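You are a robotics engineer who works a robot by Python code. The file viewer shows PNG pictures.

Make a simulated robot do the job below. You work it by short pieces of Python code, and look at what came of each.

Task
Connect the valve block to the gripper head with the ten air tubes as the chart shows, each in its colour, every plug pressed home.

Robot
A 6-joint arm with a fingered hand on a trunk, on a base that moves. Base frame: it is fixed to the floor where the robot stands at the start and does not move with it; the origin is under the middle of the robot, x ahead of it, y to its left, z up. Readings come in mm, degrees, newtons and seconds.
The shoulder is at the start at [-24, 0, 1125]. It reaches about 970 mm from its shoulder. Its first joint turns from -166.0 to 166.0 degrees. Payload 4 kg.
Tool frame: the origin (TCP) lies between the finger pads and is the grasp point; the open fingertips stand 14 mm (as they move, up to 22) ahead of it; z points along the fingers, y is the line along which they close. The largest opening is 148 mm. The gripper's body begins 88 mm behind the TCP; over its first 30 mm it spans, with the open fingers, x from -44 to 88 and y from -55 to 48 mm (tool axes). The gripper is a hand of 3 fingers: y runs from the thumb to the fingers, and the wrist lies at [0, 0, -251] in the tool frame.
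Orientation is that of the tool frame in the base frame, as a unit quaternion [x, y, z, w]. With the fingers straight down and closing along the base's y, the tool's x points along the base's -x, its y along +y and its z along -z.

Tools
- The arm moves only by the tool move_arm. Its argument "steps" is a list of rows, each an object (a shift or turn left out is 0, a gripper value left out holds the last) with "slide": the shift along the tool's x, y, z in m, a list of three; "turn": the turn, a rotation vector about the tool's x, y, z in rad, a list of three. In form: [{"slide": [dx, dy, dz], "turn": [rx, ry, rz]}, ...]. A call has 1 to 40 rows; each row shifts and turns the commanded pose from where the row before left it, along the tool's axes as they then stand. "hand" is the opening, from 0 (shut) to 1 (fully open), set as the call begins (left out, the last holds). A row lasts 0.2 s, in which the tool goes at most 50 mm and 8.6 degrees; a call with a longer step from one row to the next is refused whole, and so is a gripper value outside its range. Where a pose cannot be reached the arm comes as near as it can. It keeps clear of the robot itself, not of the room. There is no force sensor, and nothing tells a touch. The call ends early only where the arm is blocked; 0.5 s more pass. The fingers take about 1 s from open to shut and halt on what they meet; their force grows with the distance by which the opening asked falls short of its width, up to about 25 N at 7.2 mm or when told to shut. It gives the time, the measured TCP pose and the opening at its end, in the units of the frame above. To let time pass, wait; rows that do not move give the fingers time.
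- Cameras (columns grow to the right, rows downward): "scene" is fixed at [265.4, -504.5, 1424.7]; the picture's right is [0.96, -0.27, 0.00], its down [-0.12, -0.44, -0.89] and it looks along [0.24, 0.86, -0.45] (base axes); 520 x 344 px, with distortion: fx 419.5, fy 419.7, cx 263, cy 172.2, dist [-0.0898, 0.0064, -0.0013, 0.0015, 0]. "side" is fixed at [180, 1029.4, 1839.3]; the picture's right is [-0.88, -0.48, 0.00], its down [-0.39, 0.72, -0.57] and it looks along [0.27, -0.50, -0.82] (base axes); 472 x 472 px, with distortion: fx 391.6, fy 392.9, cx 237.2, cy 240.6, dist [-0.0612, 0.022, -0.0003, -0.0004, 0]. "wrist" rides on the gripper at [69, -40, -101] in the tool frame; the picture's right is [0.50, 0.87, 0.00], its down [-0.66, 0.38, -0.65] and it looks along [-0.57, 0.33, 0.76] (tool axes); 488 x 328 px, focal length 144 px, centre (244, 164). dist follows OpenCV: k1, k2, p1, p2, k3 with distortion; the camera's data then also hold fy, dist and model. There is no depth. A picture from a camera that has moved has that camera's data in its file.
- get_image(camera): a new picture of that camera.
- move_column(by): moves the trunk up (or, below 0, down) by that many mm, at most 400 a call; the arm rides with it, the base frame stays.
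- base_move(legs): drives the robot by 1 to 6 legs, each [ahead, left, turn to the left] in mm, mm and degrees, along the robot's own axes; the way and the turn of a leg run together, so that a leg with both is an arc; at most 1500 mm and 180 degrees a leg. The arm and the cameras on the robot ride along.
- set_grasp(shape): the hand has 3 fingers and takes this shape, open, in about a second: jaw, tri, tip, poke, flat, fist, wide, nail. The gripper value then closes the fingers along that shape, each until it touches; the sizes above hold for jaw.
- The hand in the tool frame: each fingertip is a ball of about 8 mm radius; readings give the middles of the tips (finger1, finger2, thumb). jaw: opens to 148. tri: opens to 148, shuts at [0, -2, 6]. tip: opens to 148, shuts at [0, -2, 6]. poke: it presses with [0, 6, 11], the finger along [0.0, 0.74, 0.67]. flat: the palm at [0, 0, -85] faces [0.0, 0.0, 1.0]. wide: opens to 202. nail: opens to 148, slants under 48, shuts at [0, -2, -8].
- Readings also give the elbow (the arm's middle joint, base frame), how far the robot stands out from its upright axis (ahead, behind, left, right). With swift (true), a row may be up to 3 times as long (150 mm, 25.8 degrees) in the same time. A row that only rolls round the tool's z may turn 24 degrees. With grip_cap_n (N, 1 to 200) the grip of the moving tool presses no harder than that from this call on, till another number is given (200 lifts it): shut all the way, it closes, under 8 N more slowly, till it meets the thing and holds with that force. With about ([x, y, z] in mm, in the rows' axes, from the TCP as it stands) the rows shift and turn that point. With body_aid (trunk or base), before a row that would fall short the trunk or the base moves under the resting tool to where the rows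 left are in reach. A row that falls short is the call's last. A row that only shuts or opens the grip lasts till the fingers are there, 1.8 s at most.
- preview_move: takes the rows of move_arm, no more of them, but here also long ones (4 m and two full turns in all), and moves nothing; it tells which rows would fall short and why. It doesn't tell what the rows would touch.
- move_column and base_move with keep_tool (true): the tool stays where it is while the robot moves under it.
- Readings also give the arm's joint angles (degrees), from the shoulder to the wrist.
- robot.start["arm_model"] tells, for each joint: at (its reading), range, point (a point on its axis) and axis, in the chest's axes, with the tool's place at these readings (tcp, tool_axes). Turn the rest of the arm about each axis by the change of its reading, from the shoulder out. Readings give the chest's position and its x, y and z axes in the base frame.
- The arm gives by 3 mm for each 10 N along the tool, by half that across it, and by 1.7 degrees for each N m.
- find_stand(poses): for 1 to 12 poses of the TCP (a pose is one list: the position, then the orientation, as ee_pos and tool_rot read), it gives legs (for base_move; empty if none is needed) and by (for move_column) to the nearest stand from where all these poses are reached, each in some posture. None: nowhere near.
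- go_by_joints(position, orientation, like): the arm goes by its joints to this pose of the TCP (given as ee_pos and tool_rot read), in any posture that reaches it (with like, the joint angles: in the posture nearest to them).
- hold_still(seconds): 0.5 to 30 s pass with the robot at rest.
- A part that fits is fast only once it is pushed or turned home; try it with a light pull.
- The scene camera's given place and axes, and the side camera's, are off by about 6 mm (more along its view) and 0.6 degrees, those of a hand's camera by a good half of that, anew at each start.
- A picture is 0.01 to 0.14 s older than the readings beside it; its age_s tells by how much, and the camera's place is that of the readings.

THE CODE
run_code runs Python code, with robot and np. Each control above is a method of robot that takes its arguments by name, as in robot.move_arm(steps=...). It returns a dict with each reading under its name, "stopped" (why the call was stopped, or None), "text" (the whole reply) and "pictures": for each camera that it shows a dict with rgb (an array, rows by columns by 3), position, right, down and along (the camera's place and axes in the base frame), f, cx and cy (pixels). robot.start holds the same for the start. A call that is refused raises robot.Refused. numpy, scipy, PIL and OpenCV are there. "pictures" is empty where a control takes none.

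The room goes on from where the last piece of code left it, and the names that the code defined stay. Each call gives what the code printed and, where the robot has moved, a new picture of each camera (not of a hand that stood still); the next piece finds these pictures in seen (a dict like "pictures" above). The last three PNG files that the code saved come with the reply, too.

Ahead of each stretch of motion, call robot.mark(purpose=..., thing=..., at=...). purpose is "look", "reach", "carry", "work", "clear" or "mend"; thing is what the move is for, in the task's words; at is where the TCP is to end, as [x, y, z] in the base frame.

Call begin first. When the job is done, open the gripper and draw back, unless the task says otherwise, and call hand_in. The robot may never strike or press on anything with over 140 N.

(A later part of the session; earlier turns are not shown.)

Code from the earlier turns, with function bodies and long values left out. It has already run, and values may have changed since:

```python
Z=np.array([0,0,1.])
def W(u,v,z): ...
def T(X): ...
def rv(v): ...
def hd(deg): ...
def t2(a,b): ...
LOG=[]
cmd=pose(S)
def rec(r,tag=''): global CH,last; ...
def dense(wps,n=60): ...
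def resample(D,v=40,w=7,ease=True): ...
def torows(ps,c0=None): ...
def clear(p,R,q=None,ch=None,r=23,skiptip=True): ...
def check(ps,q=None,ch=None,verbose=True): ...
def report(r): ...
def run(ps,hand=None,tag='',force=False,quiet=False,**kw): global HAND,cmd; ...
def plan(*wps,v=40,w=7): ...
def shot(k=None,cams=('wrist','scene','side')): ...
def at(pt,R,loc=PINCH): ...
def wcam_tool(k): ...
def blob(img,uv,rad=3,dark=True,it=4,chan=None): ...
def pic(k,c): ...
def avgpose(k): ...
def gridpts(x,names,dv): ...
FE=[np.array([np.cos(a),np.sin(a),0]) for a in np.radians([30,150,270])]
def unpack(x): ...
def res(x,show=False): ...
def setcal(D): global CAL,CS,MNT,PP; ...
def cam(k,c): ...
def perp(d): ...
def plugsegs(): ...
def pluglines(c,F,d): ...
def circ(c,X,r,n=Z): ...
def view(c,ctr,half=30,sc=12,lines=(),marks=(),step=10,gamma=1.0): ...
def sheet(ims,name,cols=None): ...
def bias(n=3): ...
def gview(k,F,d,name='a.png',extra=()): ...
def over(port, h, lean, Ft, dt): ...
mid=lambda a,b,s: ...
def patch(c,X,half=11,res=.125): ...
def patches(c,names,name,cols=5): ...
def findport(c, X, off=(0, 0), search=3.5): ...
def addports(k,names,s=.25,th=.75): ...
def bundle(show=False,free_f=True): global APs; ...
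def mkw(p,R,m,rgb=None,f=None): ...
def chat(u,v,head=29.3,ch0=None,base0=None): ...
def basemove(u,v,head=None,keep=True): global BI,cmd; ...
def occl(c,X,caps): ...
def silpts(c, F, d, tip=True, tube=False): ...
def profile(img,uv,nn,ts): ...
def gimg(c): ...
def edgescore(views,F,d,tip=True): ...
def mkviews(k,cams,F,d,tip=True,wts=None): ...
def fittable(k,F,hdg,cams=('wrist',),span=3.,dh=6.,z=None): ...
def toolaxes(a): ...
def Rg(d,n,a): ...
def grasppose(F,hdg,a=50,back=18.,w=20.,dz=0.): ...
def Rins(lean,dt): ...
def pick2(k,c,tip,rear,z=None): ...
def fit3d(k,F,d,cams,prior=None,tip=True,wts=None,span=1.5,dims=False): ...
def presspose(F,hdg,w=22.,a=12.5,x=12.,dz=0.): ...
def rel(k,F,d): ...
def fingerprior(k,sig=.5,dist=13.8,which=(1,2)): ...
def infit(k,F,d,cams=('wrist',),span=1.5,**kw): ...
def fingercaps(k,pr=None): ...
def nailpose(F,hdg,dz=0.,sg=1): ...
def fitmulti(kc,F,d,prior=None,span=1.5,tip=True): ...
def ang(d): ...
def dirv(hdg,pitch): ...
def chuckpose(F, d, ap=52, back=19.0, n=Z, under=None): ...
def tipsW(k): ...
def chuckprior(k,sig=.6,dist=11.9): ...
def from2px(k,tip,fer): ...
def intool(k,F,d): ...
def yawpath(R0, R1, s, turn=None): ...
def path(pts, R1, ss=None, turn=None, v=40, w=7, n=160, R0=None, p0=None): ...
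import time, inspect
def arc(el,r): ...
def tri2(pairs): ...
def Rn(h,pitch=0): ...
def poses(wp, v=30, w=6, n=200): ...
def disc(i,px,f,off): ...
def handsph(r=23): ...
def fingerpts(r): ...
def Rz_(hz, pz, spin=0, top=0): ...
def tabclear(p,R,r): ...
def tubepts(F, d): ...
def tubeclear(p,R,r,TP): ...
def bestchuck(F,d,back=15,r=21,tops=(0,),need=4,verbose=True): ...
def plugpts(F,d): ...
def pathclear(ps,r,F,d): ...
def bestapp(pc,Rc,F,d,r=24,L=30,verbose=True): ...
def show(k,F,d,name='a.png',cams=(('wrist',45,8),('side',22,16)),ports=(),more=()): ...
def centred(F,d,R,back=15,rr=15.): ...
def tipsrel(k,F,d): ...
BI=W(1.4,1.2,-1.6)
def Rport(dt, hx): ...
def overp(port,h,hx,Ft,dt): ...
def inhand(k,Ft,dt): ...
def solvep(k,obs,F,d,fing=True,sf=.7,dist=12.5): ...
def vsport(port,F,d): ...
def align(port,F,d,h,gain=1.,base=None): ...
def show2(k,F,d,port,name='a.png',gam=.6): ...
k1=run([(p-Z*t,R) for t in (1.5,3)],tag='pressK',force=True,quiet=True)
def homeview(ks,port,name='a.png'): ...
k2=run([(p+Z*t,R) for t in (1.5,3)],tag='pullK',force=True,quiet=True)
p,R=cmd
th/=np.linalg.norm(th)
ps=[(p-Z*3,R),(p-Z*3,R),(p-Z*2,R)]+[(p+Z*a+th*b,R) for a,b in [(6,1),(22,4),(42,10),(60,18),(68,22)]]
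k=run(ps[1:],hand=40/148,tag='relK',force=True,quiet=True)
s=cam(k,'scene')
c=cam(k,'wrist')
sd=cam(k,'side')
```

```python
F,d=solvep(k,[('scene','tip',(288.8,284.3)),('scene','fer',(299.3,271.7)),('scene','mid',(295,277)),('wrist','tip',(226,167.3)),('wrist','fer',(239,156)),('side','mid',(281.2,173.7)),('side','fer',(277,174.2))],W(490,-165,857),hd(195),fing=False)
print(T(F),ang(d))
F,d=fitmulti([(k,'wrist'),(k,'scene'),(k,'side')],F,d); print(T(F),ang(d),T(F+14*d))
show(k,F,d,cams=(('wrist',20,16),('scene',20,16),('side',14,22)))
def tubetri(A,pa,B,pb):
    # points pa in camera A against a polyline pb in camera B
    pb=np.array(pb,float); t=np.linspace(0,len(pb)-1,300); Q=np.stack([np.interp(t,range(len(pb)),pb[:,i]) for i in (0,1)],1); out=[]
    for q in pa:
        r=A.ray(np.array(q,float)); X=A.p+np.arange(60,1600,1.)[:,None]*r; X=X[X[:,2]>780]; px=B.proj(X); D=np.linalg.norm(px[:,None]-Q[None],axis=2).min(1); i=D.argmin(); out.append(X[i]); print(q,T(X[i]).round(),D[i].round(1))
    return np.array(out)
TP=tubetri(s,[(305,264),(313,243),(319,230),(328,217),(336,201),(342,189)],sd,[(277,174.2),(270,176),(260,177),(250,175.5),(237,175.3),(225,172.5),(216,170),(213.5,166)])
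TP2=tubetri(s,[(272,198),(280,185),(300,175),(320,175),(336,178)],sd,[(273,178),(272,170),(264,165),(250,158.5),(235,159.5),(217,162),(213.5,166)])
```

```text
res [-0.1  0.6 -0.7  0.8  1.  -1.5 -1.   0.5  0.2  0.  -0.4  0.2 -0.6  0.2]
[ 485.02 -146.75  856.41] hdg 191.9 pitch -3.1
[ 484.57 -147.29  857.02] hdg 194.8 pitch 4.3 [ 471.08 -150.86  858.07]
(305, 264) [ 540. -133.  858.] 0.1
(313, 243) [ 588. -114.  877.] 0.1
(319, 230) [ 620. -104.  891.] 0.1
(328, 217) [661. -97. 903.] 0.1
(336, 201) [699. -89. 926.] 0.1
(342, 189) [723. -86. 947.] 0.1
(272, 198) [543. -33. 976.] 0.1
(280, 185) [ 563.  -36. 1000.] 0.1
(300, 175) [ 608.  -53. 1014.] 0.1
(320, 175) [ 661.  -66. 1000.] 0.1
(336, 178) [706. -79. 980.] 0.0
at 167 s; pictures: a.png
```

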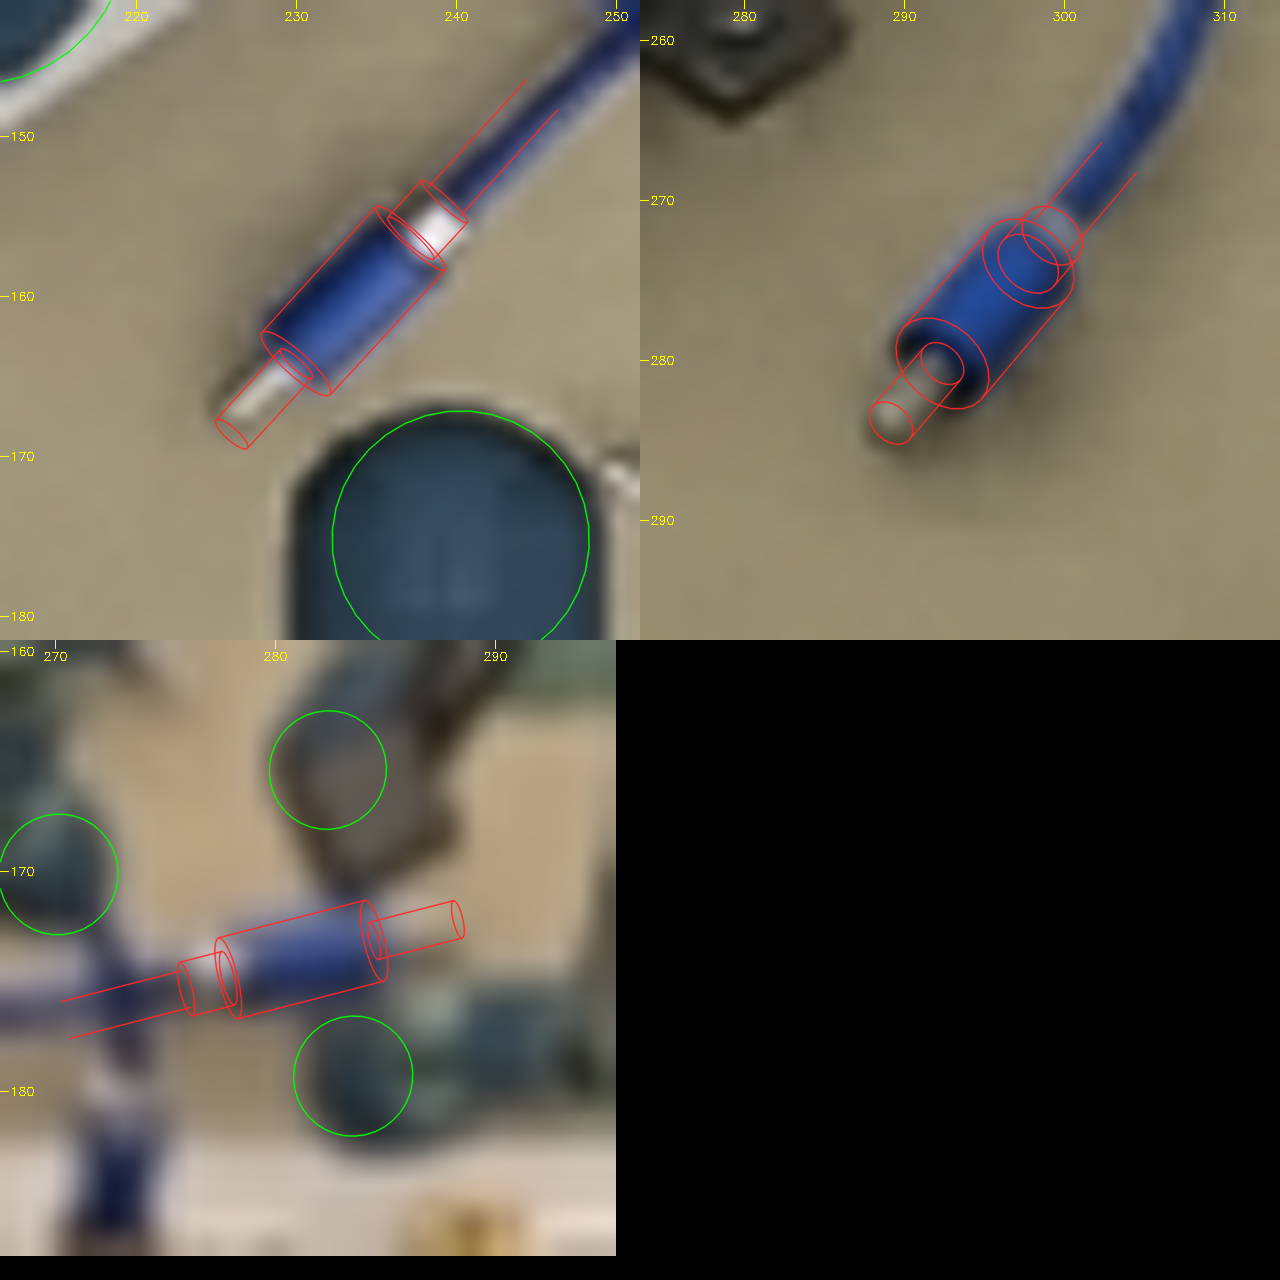

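```python
def crosspose(F,hdg,hx,zc=858.8,back=12.,shape='jaw',off=5.5):
    hx=hdg+60*np.round((hx-hdg)/60); R=Rn(hx); d=hd(hdg); j=int(np.argmin([abs((R@e)@d) for e in FE])); X=F-back*d; X[2]=zc
    return at(X-BI,R,FE[j]*off+Z*(6 if shape=='jaw' else -8))
def hdg_(d): t=T(d); return float(np.degrees(np.arctan2(t[1],t[0]))%360)
o=fittable(k,F,194.5,('wrist','scene'),1.5); print(o)
BI=W(1.0,1.0,-2.3)
FB,hB=o[0],o[1]; print(T(FB))
g=crosspose(FB,hB,134,858.8+14)
wp=[(W(470,-40,1015),mid(cmd[1],g[1],.3)),(W(455,-125,965),mid(cmd[1],g[1],.8)),(g[0]+W(-4,0,22),g[1]),g]
ps=poses(wp,v=30,w=8); check(ps)
OB=np.vstack([TP,TP2,[PP['K']+Z*t for t in (10,25,40,55)]]); print(min(tubeclear(p,R,26,OB) for p,R in ps[2:]))
```

```text
plug [ 484.8 -146.8  856.8] hdg 193.0 shift [-0.34 -0.1  -0.5 ] vis [52, 49]
(array([494.62, 109.23, 856.8 ]), np.float64(192.9881001889521))
[ 484.8 -146.8  856.8]
rows 16 ik True margin 19 maxdq 14 min|j5| 28 clear 29 head:fing q [-15.  29. 112.  -4.  32. -54.]
23.92929811701474
at 167 s; pictures: none, as the robot has not moved
```

```python
robot.mark(purpose='reach',thing='blue tube, second plug',at=[float(x) for x in g[0]-Z*14])
k=run(ps,hand=32/148,tag='preX',quiet=True); shot()
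o=fittable(k,FB,hB,('wrist','scene'),1.5); FB,hB=o
show(k,FB,hd(hB),cams=(('wrist',40,9),('scene',24,15)))
```

```text
t=170.4 stop: None TCP(uvz) [ 499.39 -148.95  877.9 ] err(uvz) [ 2.66  1.51 -3.2 ] rot [-0.07 -0.09  0.22] w 32.0 [[20.1, 12.3, 7.0], [-21.2, 11.7, 5.7], [0.1, -24.2, 6.1]] q [-16.  29. 112.  -4.  32. -54.]
plug [ 485.26 -146.82  856.8 ] hdg 195.2 shift [-0.43 -0.35  0.74] vis [45, 24]
at 170 s; pictures: scene, wrist, side, a.png
```

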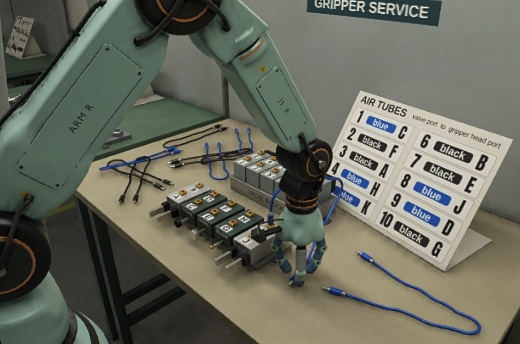

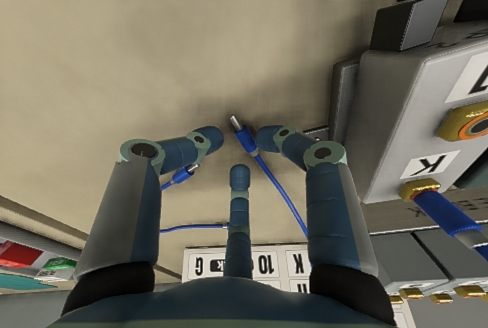

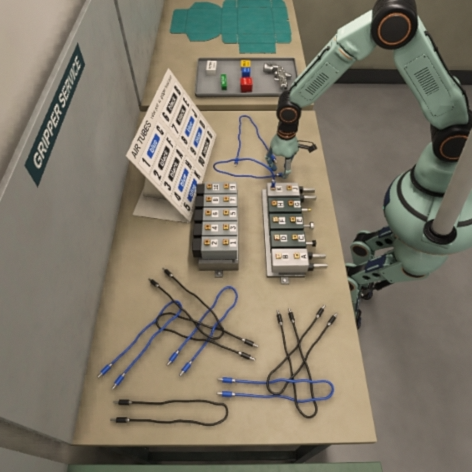

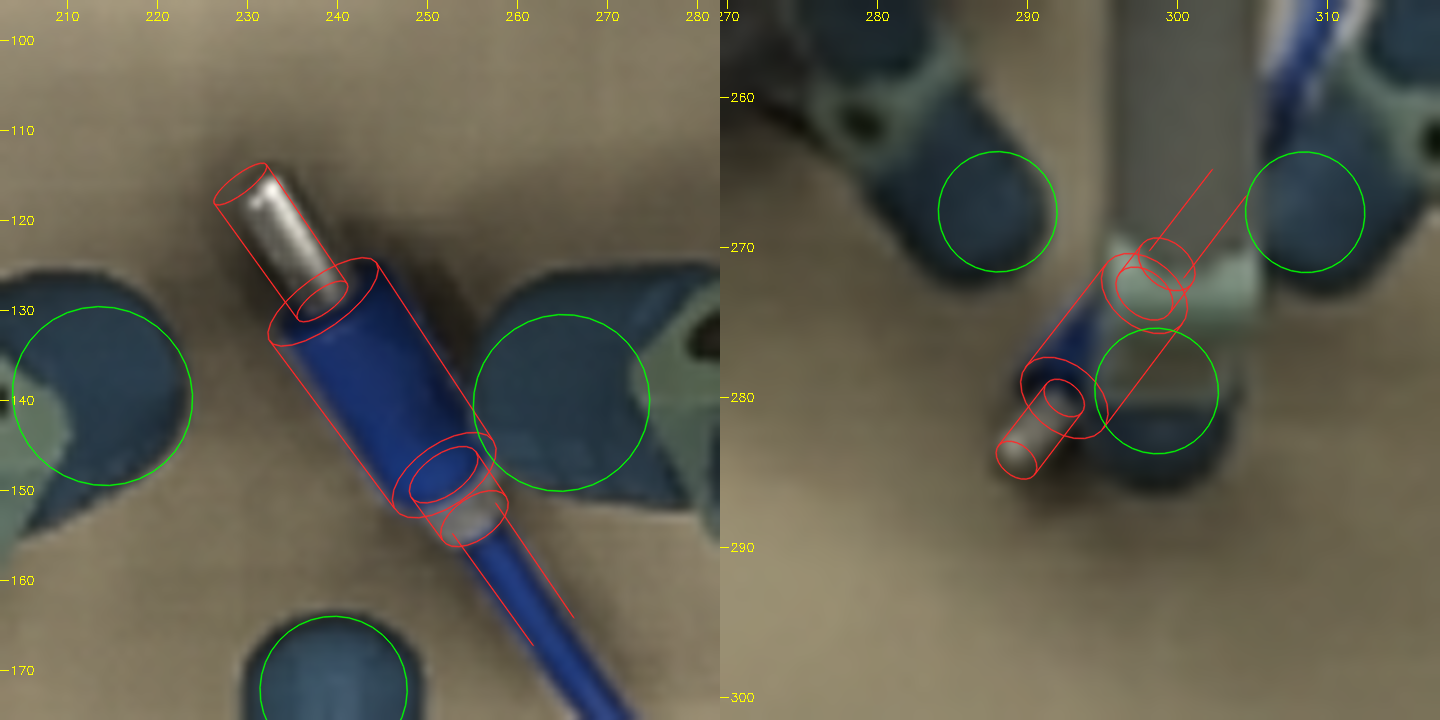

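```python
def curbias(k): return avgpose(k)[0]-LOG[k]['cmd'][0]
BI=curbias(k); print(T(BI))
g=crosspose(FB,hB,134,858.3)
k1=run(plan(g,v=7),tag='downX',force=True,quiet=True); shot(); print(T(curbias(k1)),T(tipsW(k1)).round(1))
k=run([cmd]*6,hand=0,tag='shutX',force=True,quiet=True,grip_cap_n=8); shot(); tipsrel(k,FB,hd(hB)); print(T(tipsW(k)).round(1))
show(k,FB,hd(hB),cams=(('wrist',40,9),('scene',24,15)))
```

```text
[ 2.24  1.14 -2.77]
t=171.5 stop: None TCP(uvz) [ 495.75 -149.31  866.4 ] err(uvz) [-0.3   0.81 -0.67] rot [-0.16 -0.02  0.43] w 32.1 [[20.1, 12.3, 7.0], [-21.2, 11.7, 5.7], [0.1, -24.2, 6.1]] q [-15.  31. 112.  -4.  30. -56.]
[ 0.12  0.54 -1.52] [[ 490.4 -126.7  858.5]
 [ 519.5 -156.1  859.9]
 [ 479.2 -166.8  859.4]]
t=173.7 stop: None TCP(uvz) [ 496.1  -149.51  866.7 ] err(uvz) [ 0.05  0.61 -0.37] rot [0.   0.   0.32] w 15.3 [[13.7, 7.7, 5.7], [-10.0, 3.3, 3.6], [-0.5, -13.7, 3.3]] q [-15.  31. 112.  -4.  30. -56.]
tips: dist to axis [10.5 13.9 14.4] along [ -9.8 -18.    1.5]
[[ 492.1 -134.7  860.2]
 [ 505.9 -154.4  862.3]
 [ 487.3 -159.9  862.6]]
at 174 s; pictures: scene, wrist, side, a.png
```

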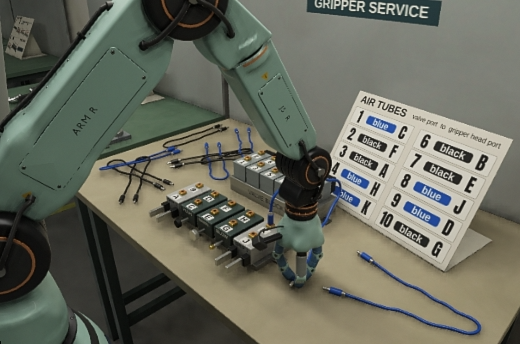

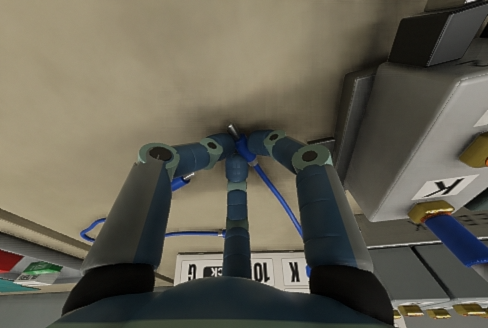

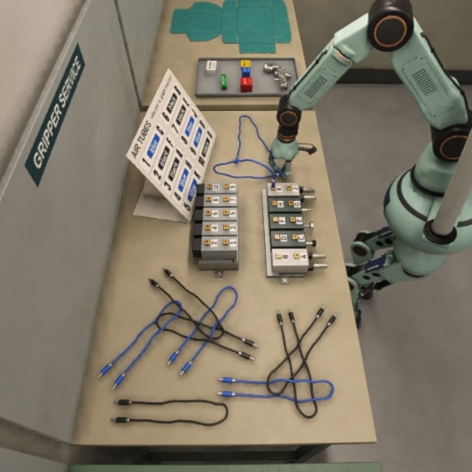

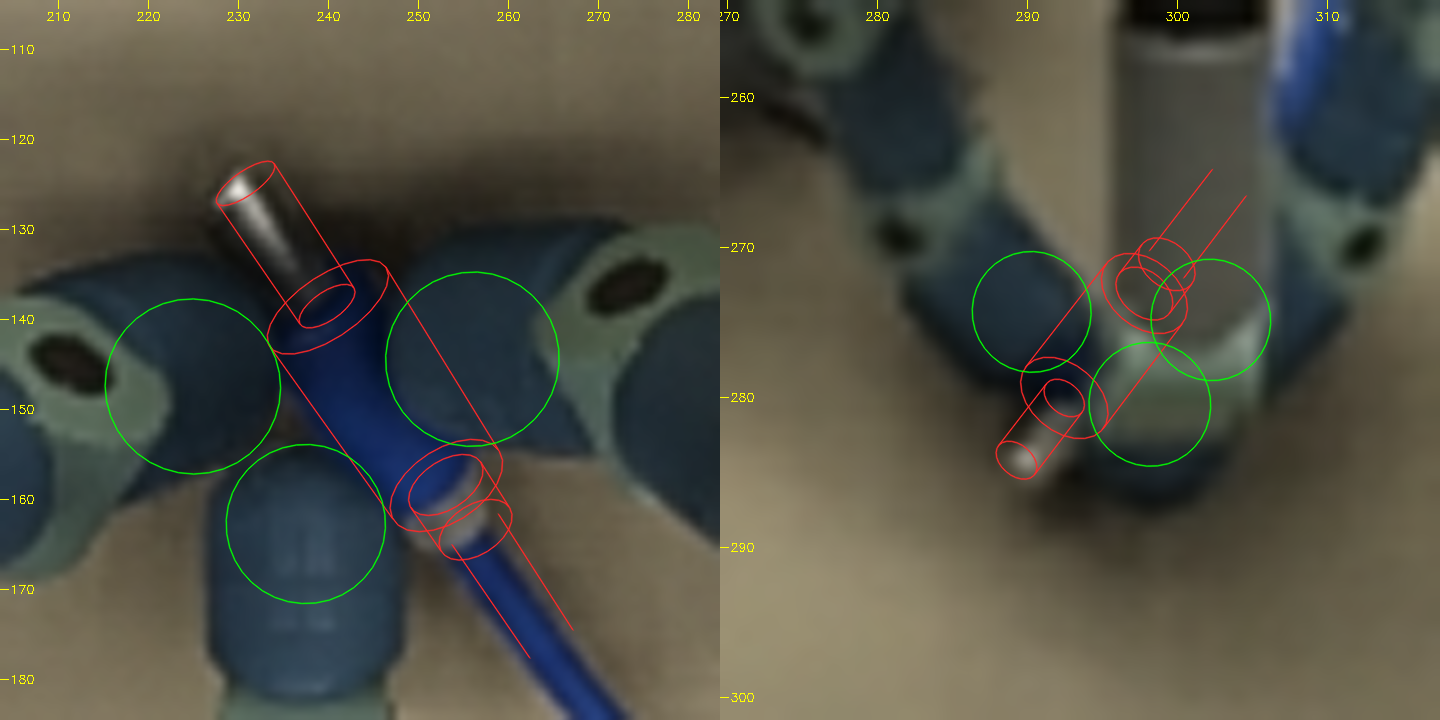

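```python
p,R=cmd; R1=rv(Z*np.radians(-8))@R
wp=[(p+Z*12,R),(W(400,-185,885),mid(R,R1,.5)),(W(300,-222,884),R1),(W(247,-238,876),R1)]
ps=poses(wp,v=25,w=6)
robot.mark(purpose='carry',thing='blue tube, second plug, to the table edge for an end-on grip',at=[float(x) for x in ps[-1][0]])
k=run(ps,tag='edgeB',force=True); shot()
```

```text
rows 13 ik True margin 1 maxdq 6 min|j5| 12 clear 29 head:fing q [ 16.  15. 146.  10.  12. -91.]
t=177.0 stop: None TCP(uvz) [ 249.15 -238.32  874.9 ] err(uvz) [ 2.15 -0.32 -1.1 ] rot [-0.25  0.06  0.53] w 14.2 [[12.5, 7.2, 6.2], [-9.8, 0.4, 2.2], [0.5, -11.4, 2.3]] q [ 15.  15. 146.   9.  12. -90.]
at 177 s; pictures: scene, wrist, side
```

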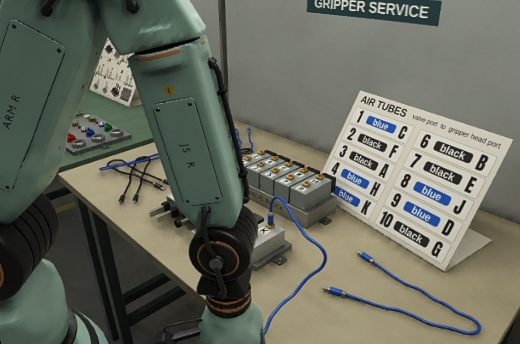

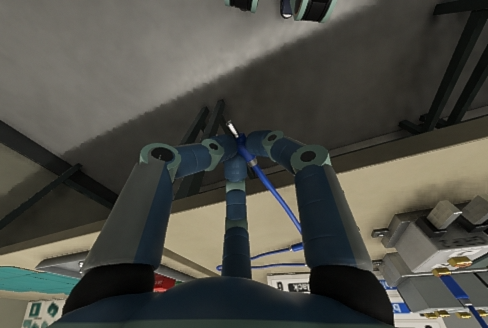

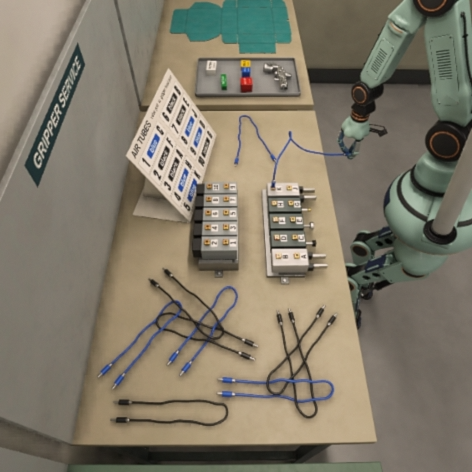

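```python
p,R=cmd
k=run([(p+W(1,-3,-10),R),(p+W(2,-6,-22),R)],tag='low',force=True,quiet=True)
robot.mark(purpose='clear',thing='blue tube, second plug',at=[float(x) for x in cmd[0]])
k=run([cmd]*2,hand=40/148,tag='relB',force=True,quiet=True); shot()
sheet([view(cam(k,'wrist'),(244,150),70,6),view(cam(k,'side'),(335,160),30,14)],'a.png')
```

```text
t=177.8 stop: None TCP(uvz) [ 251.16 -245.75  851.9 ] err(uvz) [ 2.16 -1.75 -2.1 ] rot [-0.17  0.15  0.53] w 14.2 [[12.5, 7.2, 6.2], [-9.8, 0.4, 2.2], [0.5, -11.4, 2.3]] q [ 16.  20. 144.  13.   8. -95.]
t=179.0 stop: None TCP(uvz) [ 250.95 -245.52  851.9 ] err(uvz) [ 1.95 -1.52 -2.1 ] rot [-0.25  0.06  0.53] w 39.0 [[24.2, 14.2, 6.4], [-23.9, 14.7, 6.2], [0.3, -27.3, 6.5]] q [ 16.  20. 144.  13.   8. -95.]
at 179 s; pictures: scene, wrist, side, a.png
```

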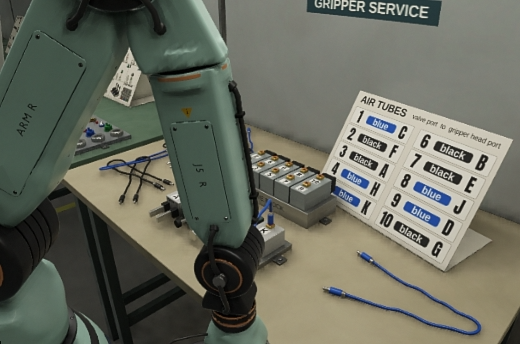

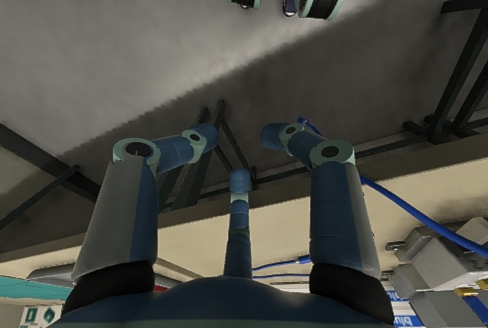

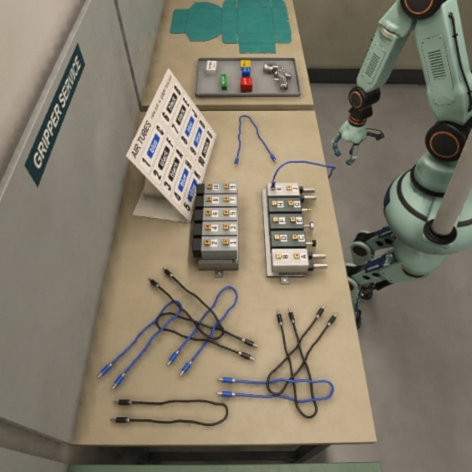

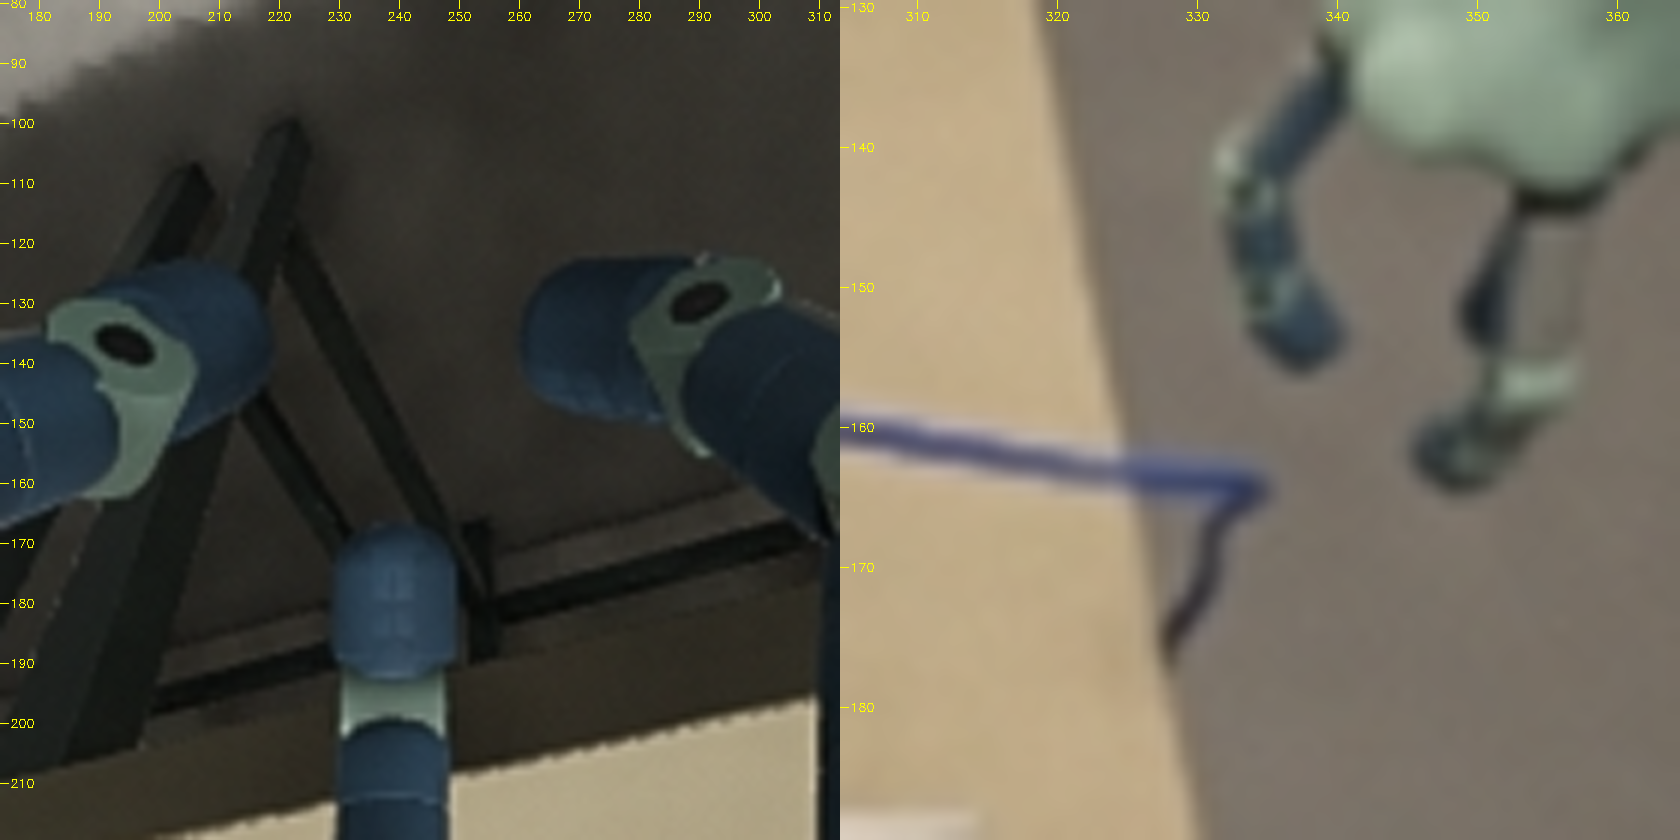

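```python
k=shot()
s=cam(k,'scene'); c=cam(k,'wrist'); sd=cam(k,'side')
sheet([view(c,(385,190),100,4,step=20,gamma=.7),view(sd,(305,170),40,10),view(s,(265,225),40,10)],'a.png',2)
```

```text
at 180 s; pictures: a.png
```

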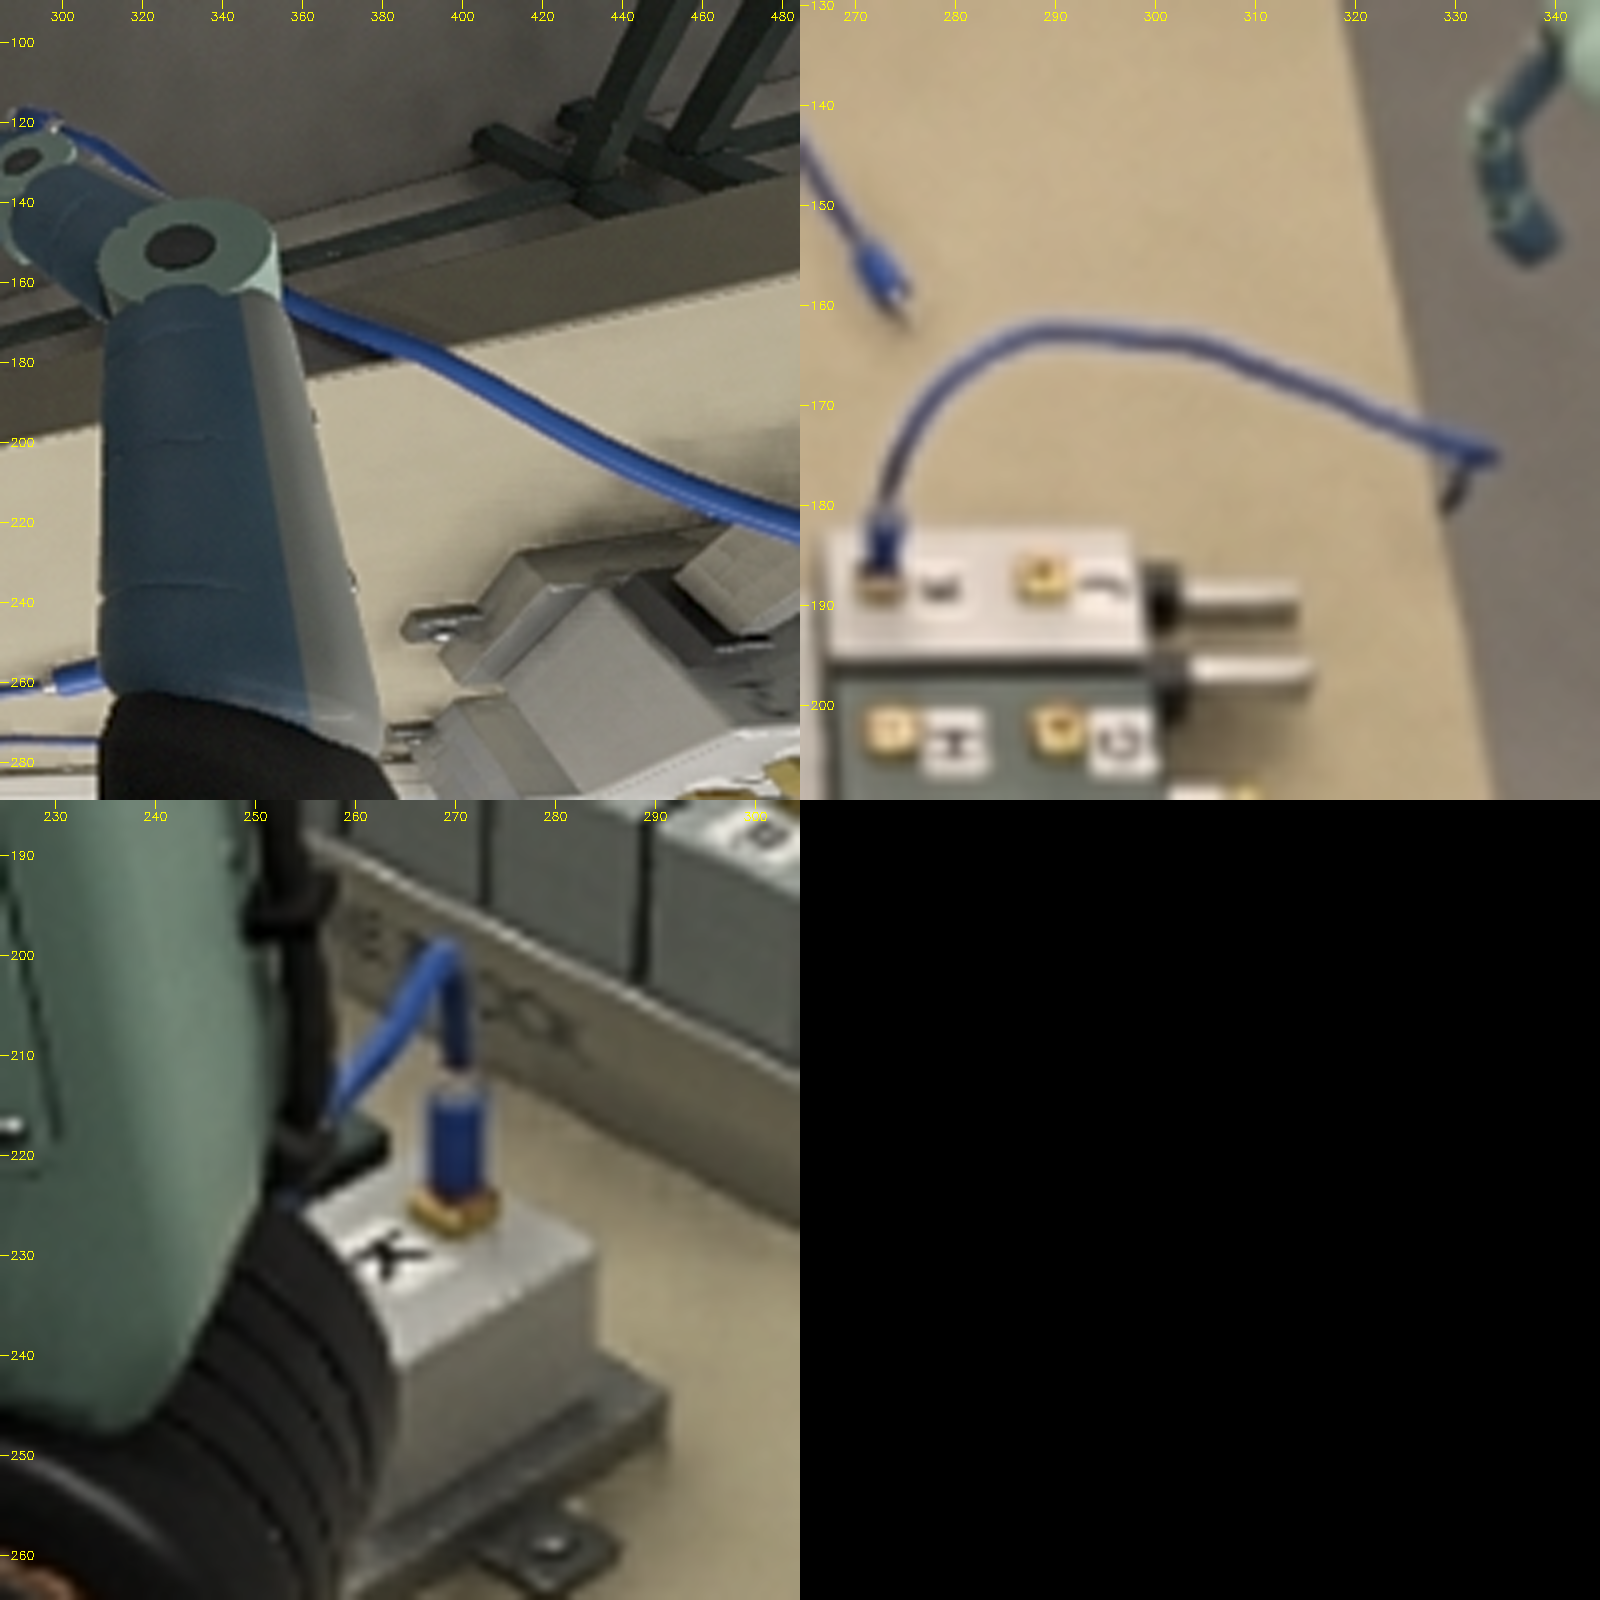

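```python
r=robot.hold_still(seconds=3); k=rec(r,'wait'); ims=[]
for i in range(3):
    shot(); ims+=[view(cam(k,'wrist'),(385,190),100,3,step=20,gamma=.7),view(cam(k,'side'),(305,170),40,7)]; time.sleep(.25)
sheet(ims[::2]+ims[1::2],'a.png',3)
```

```text
at 183 s; pictures: scene, wrist, side, a.png
```

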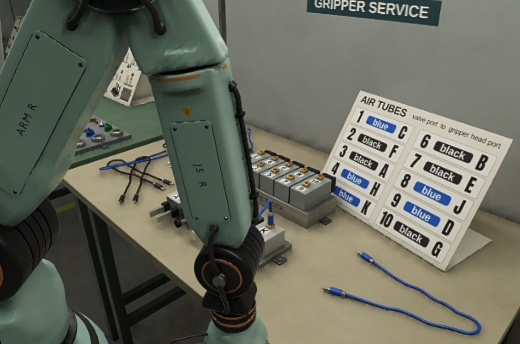

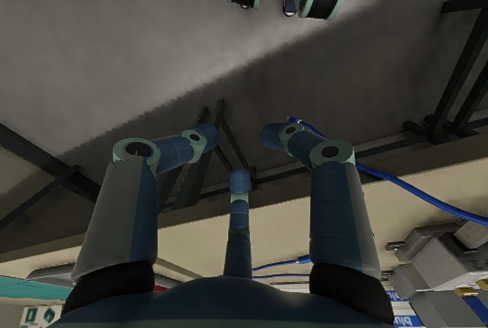

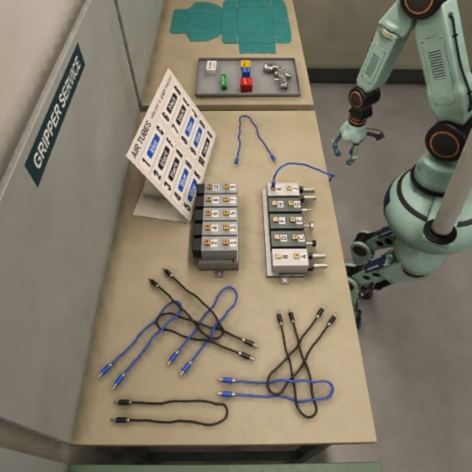

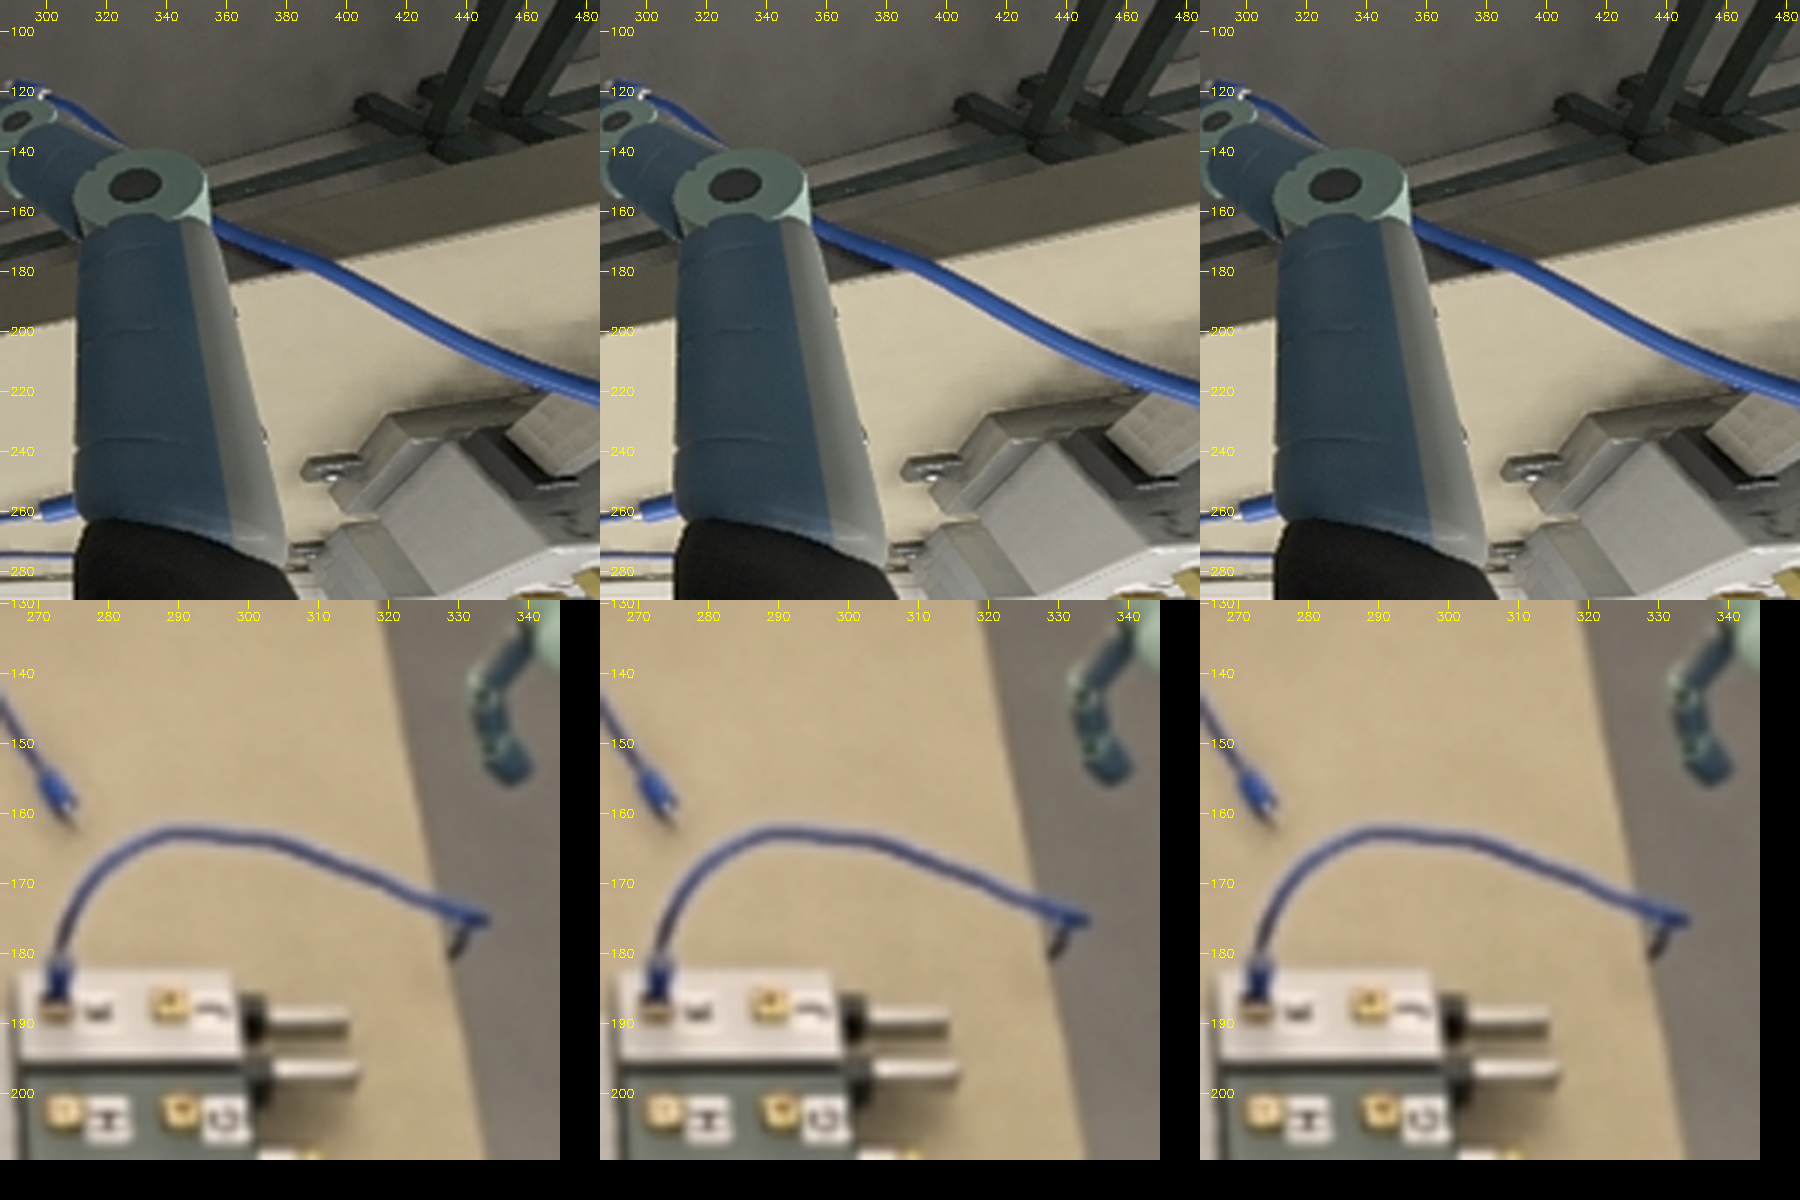

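```python
s=cam(k,'scene'); c=cam(k,'wrist'); sd=cam(k,'side')
SP=[(273,179),(275,172),(280,166),(287,162.7),(295,163),(305,164),(315,168),(325,172.5),(330,174),(334,175.3)]
T1=tubetri(c,[(484,221),(460,213),(440,203),(420,192),(400,181),(385,175),(370,171),(357,166)],sd,SP)
T2=tubetri(s,[(270.3,208),(270,202),(268.5,199),(265,204),(261,211),(258,216),(253,224)],sd,SP)
for px in [(323,136),(312,127),(299,121),(288,118)]:
    r=c.ray(np.array(px,float)); print(px,[T(c.p+r*t).round() for t in (200,250,300,350)])
```

```text
(484, 221) [330. -99. 898.] 0.1
(460, 213) [ 329. -106.  891.] 0.0
(440, 203) [ 325. -112.  883.] 0.1
(420, 192) [ 320. -120.  875.] 0.1
(400, 181) [ 315. -127.  865.] 0.4
(385, 175) [ 312. -134.  858.] 0.4
(370, 171) [ 311. -142.  851.] 0.0
(357, 166) [ 308. -149.  844.] 0.1
(270.3, 208) [505. -65. 981.] 0.1
(270, 202) [536. -34. 969.] 0.0
(268.5, 199) [516. -49. 991.] 0.1
(265, 204) [496. -59. 992.] 0.1
(261, 211) [478. -65. 986.] 0.1
(258, 216) [466. -69. 982.] 0.2
(253, 224) [448. -74. 974.] 0.1
(323, 136) [array([ 300., -159.,  794.]), array([ 329., -146.,  756.]), array([ 358., -132.,  718.]), array([ 388., -119.,  680.])]
(312, 127) [array([ 290., -168.,  784.]), array([ 316., -156.,  744.]), array([ 343., -145.,  703.]), array([ 369., -133.,  662.])]
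(299, 121) [array([ 280., -180.,  776.]), array([ 305., -171.,  733.]), array([ 329., -163.,  690.]), array([ 354., -154.,  647.])]
(288, 118) [array([ 274., -191.,  771.]), array([ 297., -185.,  727.]), array([ 320., -180.,  682.]), array([ 343., -174.,  638.])]
at 183 s; pictures: none, as the robot has not moved
```

```python
sheet([view(c,(305,125),24,20,step=5,gamma=.55),view(cam(k-1,'wrist'),(305,125),24,20,step=5,gamma=.55)],'a.png')
print(T(c.p))
# thickness of the table top from the wrist view
for px in [(400,178),(400,159),(460,162),(460,138)]:
    r=c.ray(np.array(px,float)); t=(335-T(c.p)[0])/T(r)[0]; print(px,T(c.p+r*t).round())
```

```text
[ 183.1  -213.73  947.29]
(400, 178) [ 335. -112.  849.]
(400, 159) [335. -96. 827.]
(460, 162) [335. -64. 846.]
(460, 138) [335. -40. 819.]
at 183 s; pictures: a.png
```

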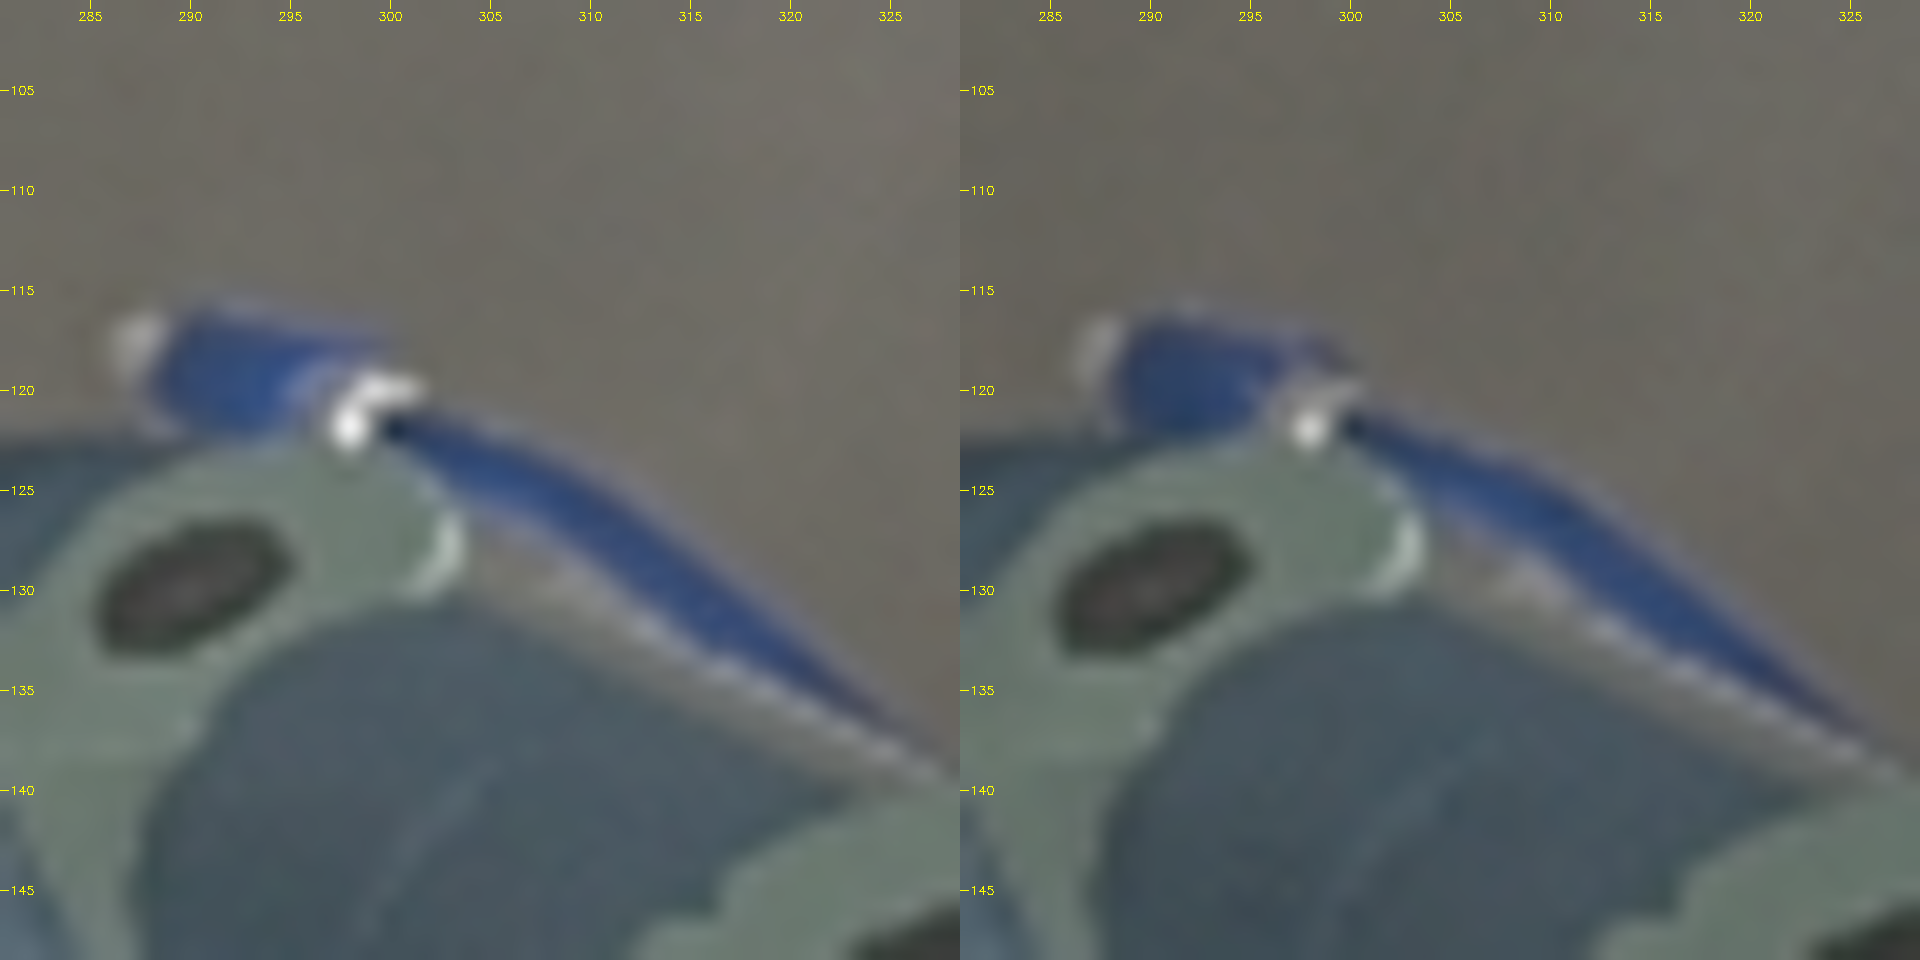

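```python
robot.mark(purpose='reach',thing='blue tube, second plug',at=[float(x) for x in W(335,-167,675)])
k=basemove(60,130,29.3,keep=True); shot()
```

```text
t=187.3 stop: None TCP(uvz) [ 251.3  -247.55  850.6 ] err(uvz) [ 2.3  -3.55 -3.4 ] rot [0.24 0.1  0.76] w 39.0 [[24.2, 14.2, 6.4], [-23.9, 14.7, 6.2], [0.3, -27.3, 6.5]] q [  60.   33.  119.   16.   25. -112.]
base [ 62.54 123.49] 29.2 [260.0, 278.0, 363.0, 429.0] [-54.8, 112.7, 1129.5]
at 187 s; pictures: scene, wrist, side
```

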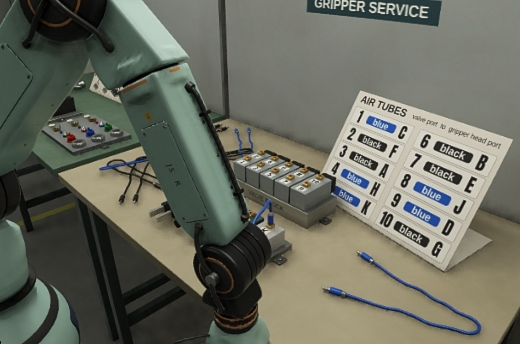

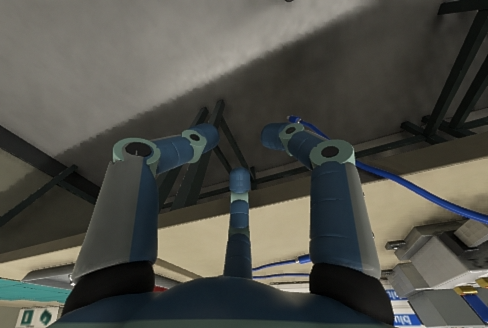

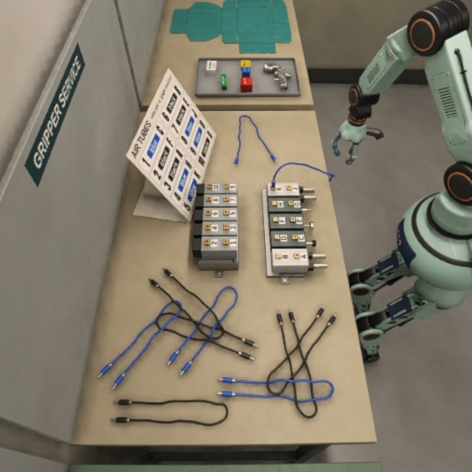

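```python
def Rt(hz,pz,hx):
    z=dirv(hz,pz); ax=np.cross(-Z,z); n=np.linalg.norm(ax)
    return (rv(ax/n*np.arctan2(n,-z[2])) if n>1e-9 else np.eye(3))@Rn(hx)
def hxof(R):
    z=R[:,2]; ax=np.cross(-Z,z); n=np.linalg.norm(ax); Y=(rv(-ax/n*np.arctan2(n,-z[2])) if n>1e-9 else np.eye(3))@R; return hdg_(Y[:,0])
def tabclear(p,R,r):
    H=np.vstack([fingerpts(r),[[0,0,-150,38],[0,0,-200,42],[0,0,-250,55]]]); X=T(p+H[:,:3]@R.T)
    return (np.hypot(np.maximum(0,335-X[:,0]),np.maximum(0,np.maximum(X[:,2]-850.3,818-X[:,2])))-H[:,3]).min()
kB0=k
R1=Rt(335,-52,75); g=(W(268,-172,742),R1)
wp=[(W(243,-225,800),mid(cmd[1],R1,.5)),g]
ps=poses(wp,v=28,w=7); check(ps)
TB=np.array([W(*x) for x in np.linspace((315,-127,865),(308,-149,844),5)]+[W(*x) for x in np.linspace((308,-149,844),(330,-160,690),20)])
print(min(tubeclear(p,R,28,TB) for p,R in ps),min(tabclear(p,R,28) for p,R in ps),T(g[0]-251*R1[:,2]))
k=run(ps,tag='lookB',force=True,quiet=True); shot()
sheet([view(cam(k,'wrist'),(260,150),70,6,gamma=.6),view(cam(kB0,'wrist'),(300,130),35,12,gamma=.6)],'a.png')
```

```text
rows 11 ik True margin -29 maxdq 22 min|j5| 19 clear 42 table:fing q [  64.   58.  141.  147.   60. -200.]
21.338304307575754 42.274144152924485 [ 127.95 -106.69  939.79]
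t=188.8 stop: None TCP(uvz) [ 243.67 -231.11  801.  ] err(uvz) [-24.33 -59.11  59.  ] rot [ 0.29 20.66 26.91] w 39.2 [[24.2, 14.2, 6.4], [-23.9, 14.7, 6.2], [0.3, -27.3, 6.5]] q [  68.   40.  129.   94.   23. -173.]
at 189 s; pictures: scene, wrist, side, a.png
```

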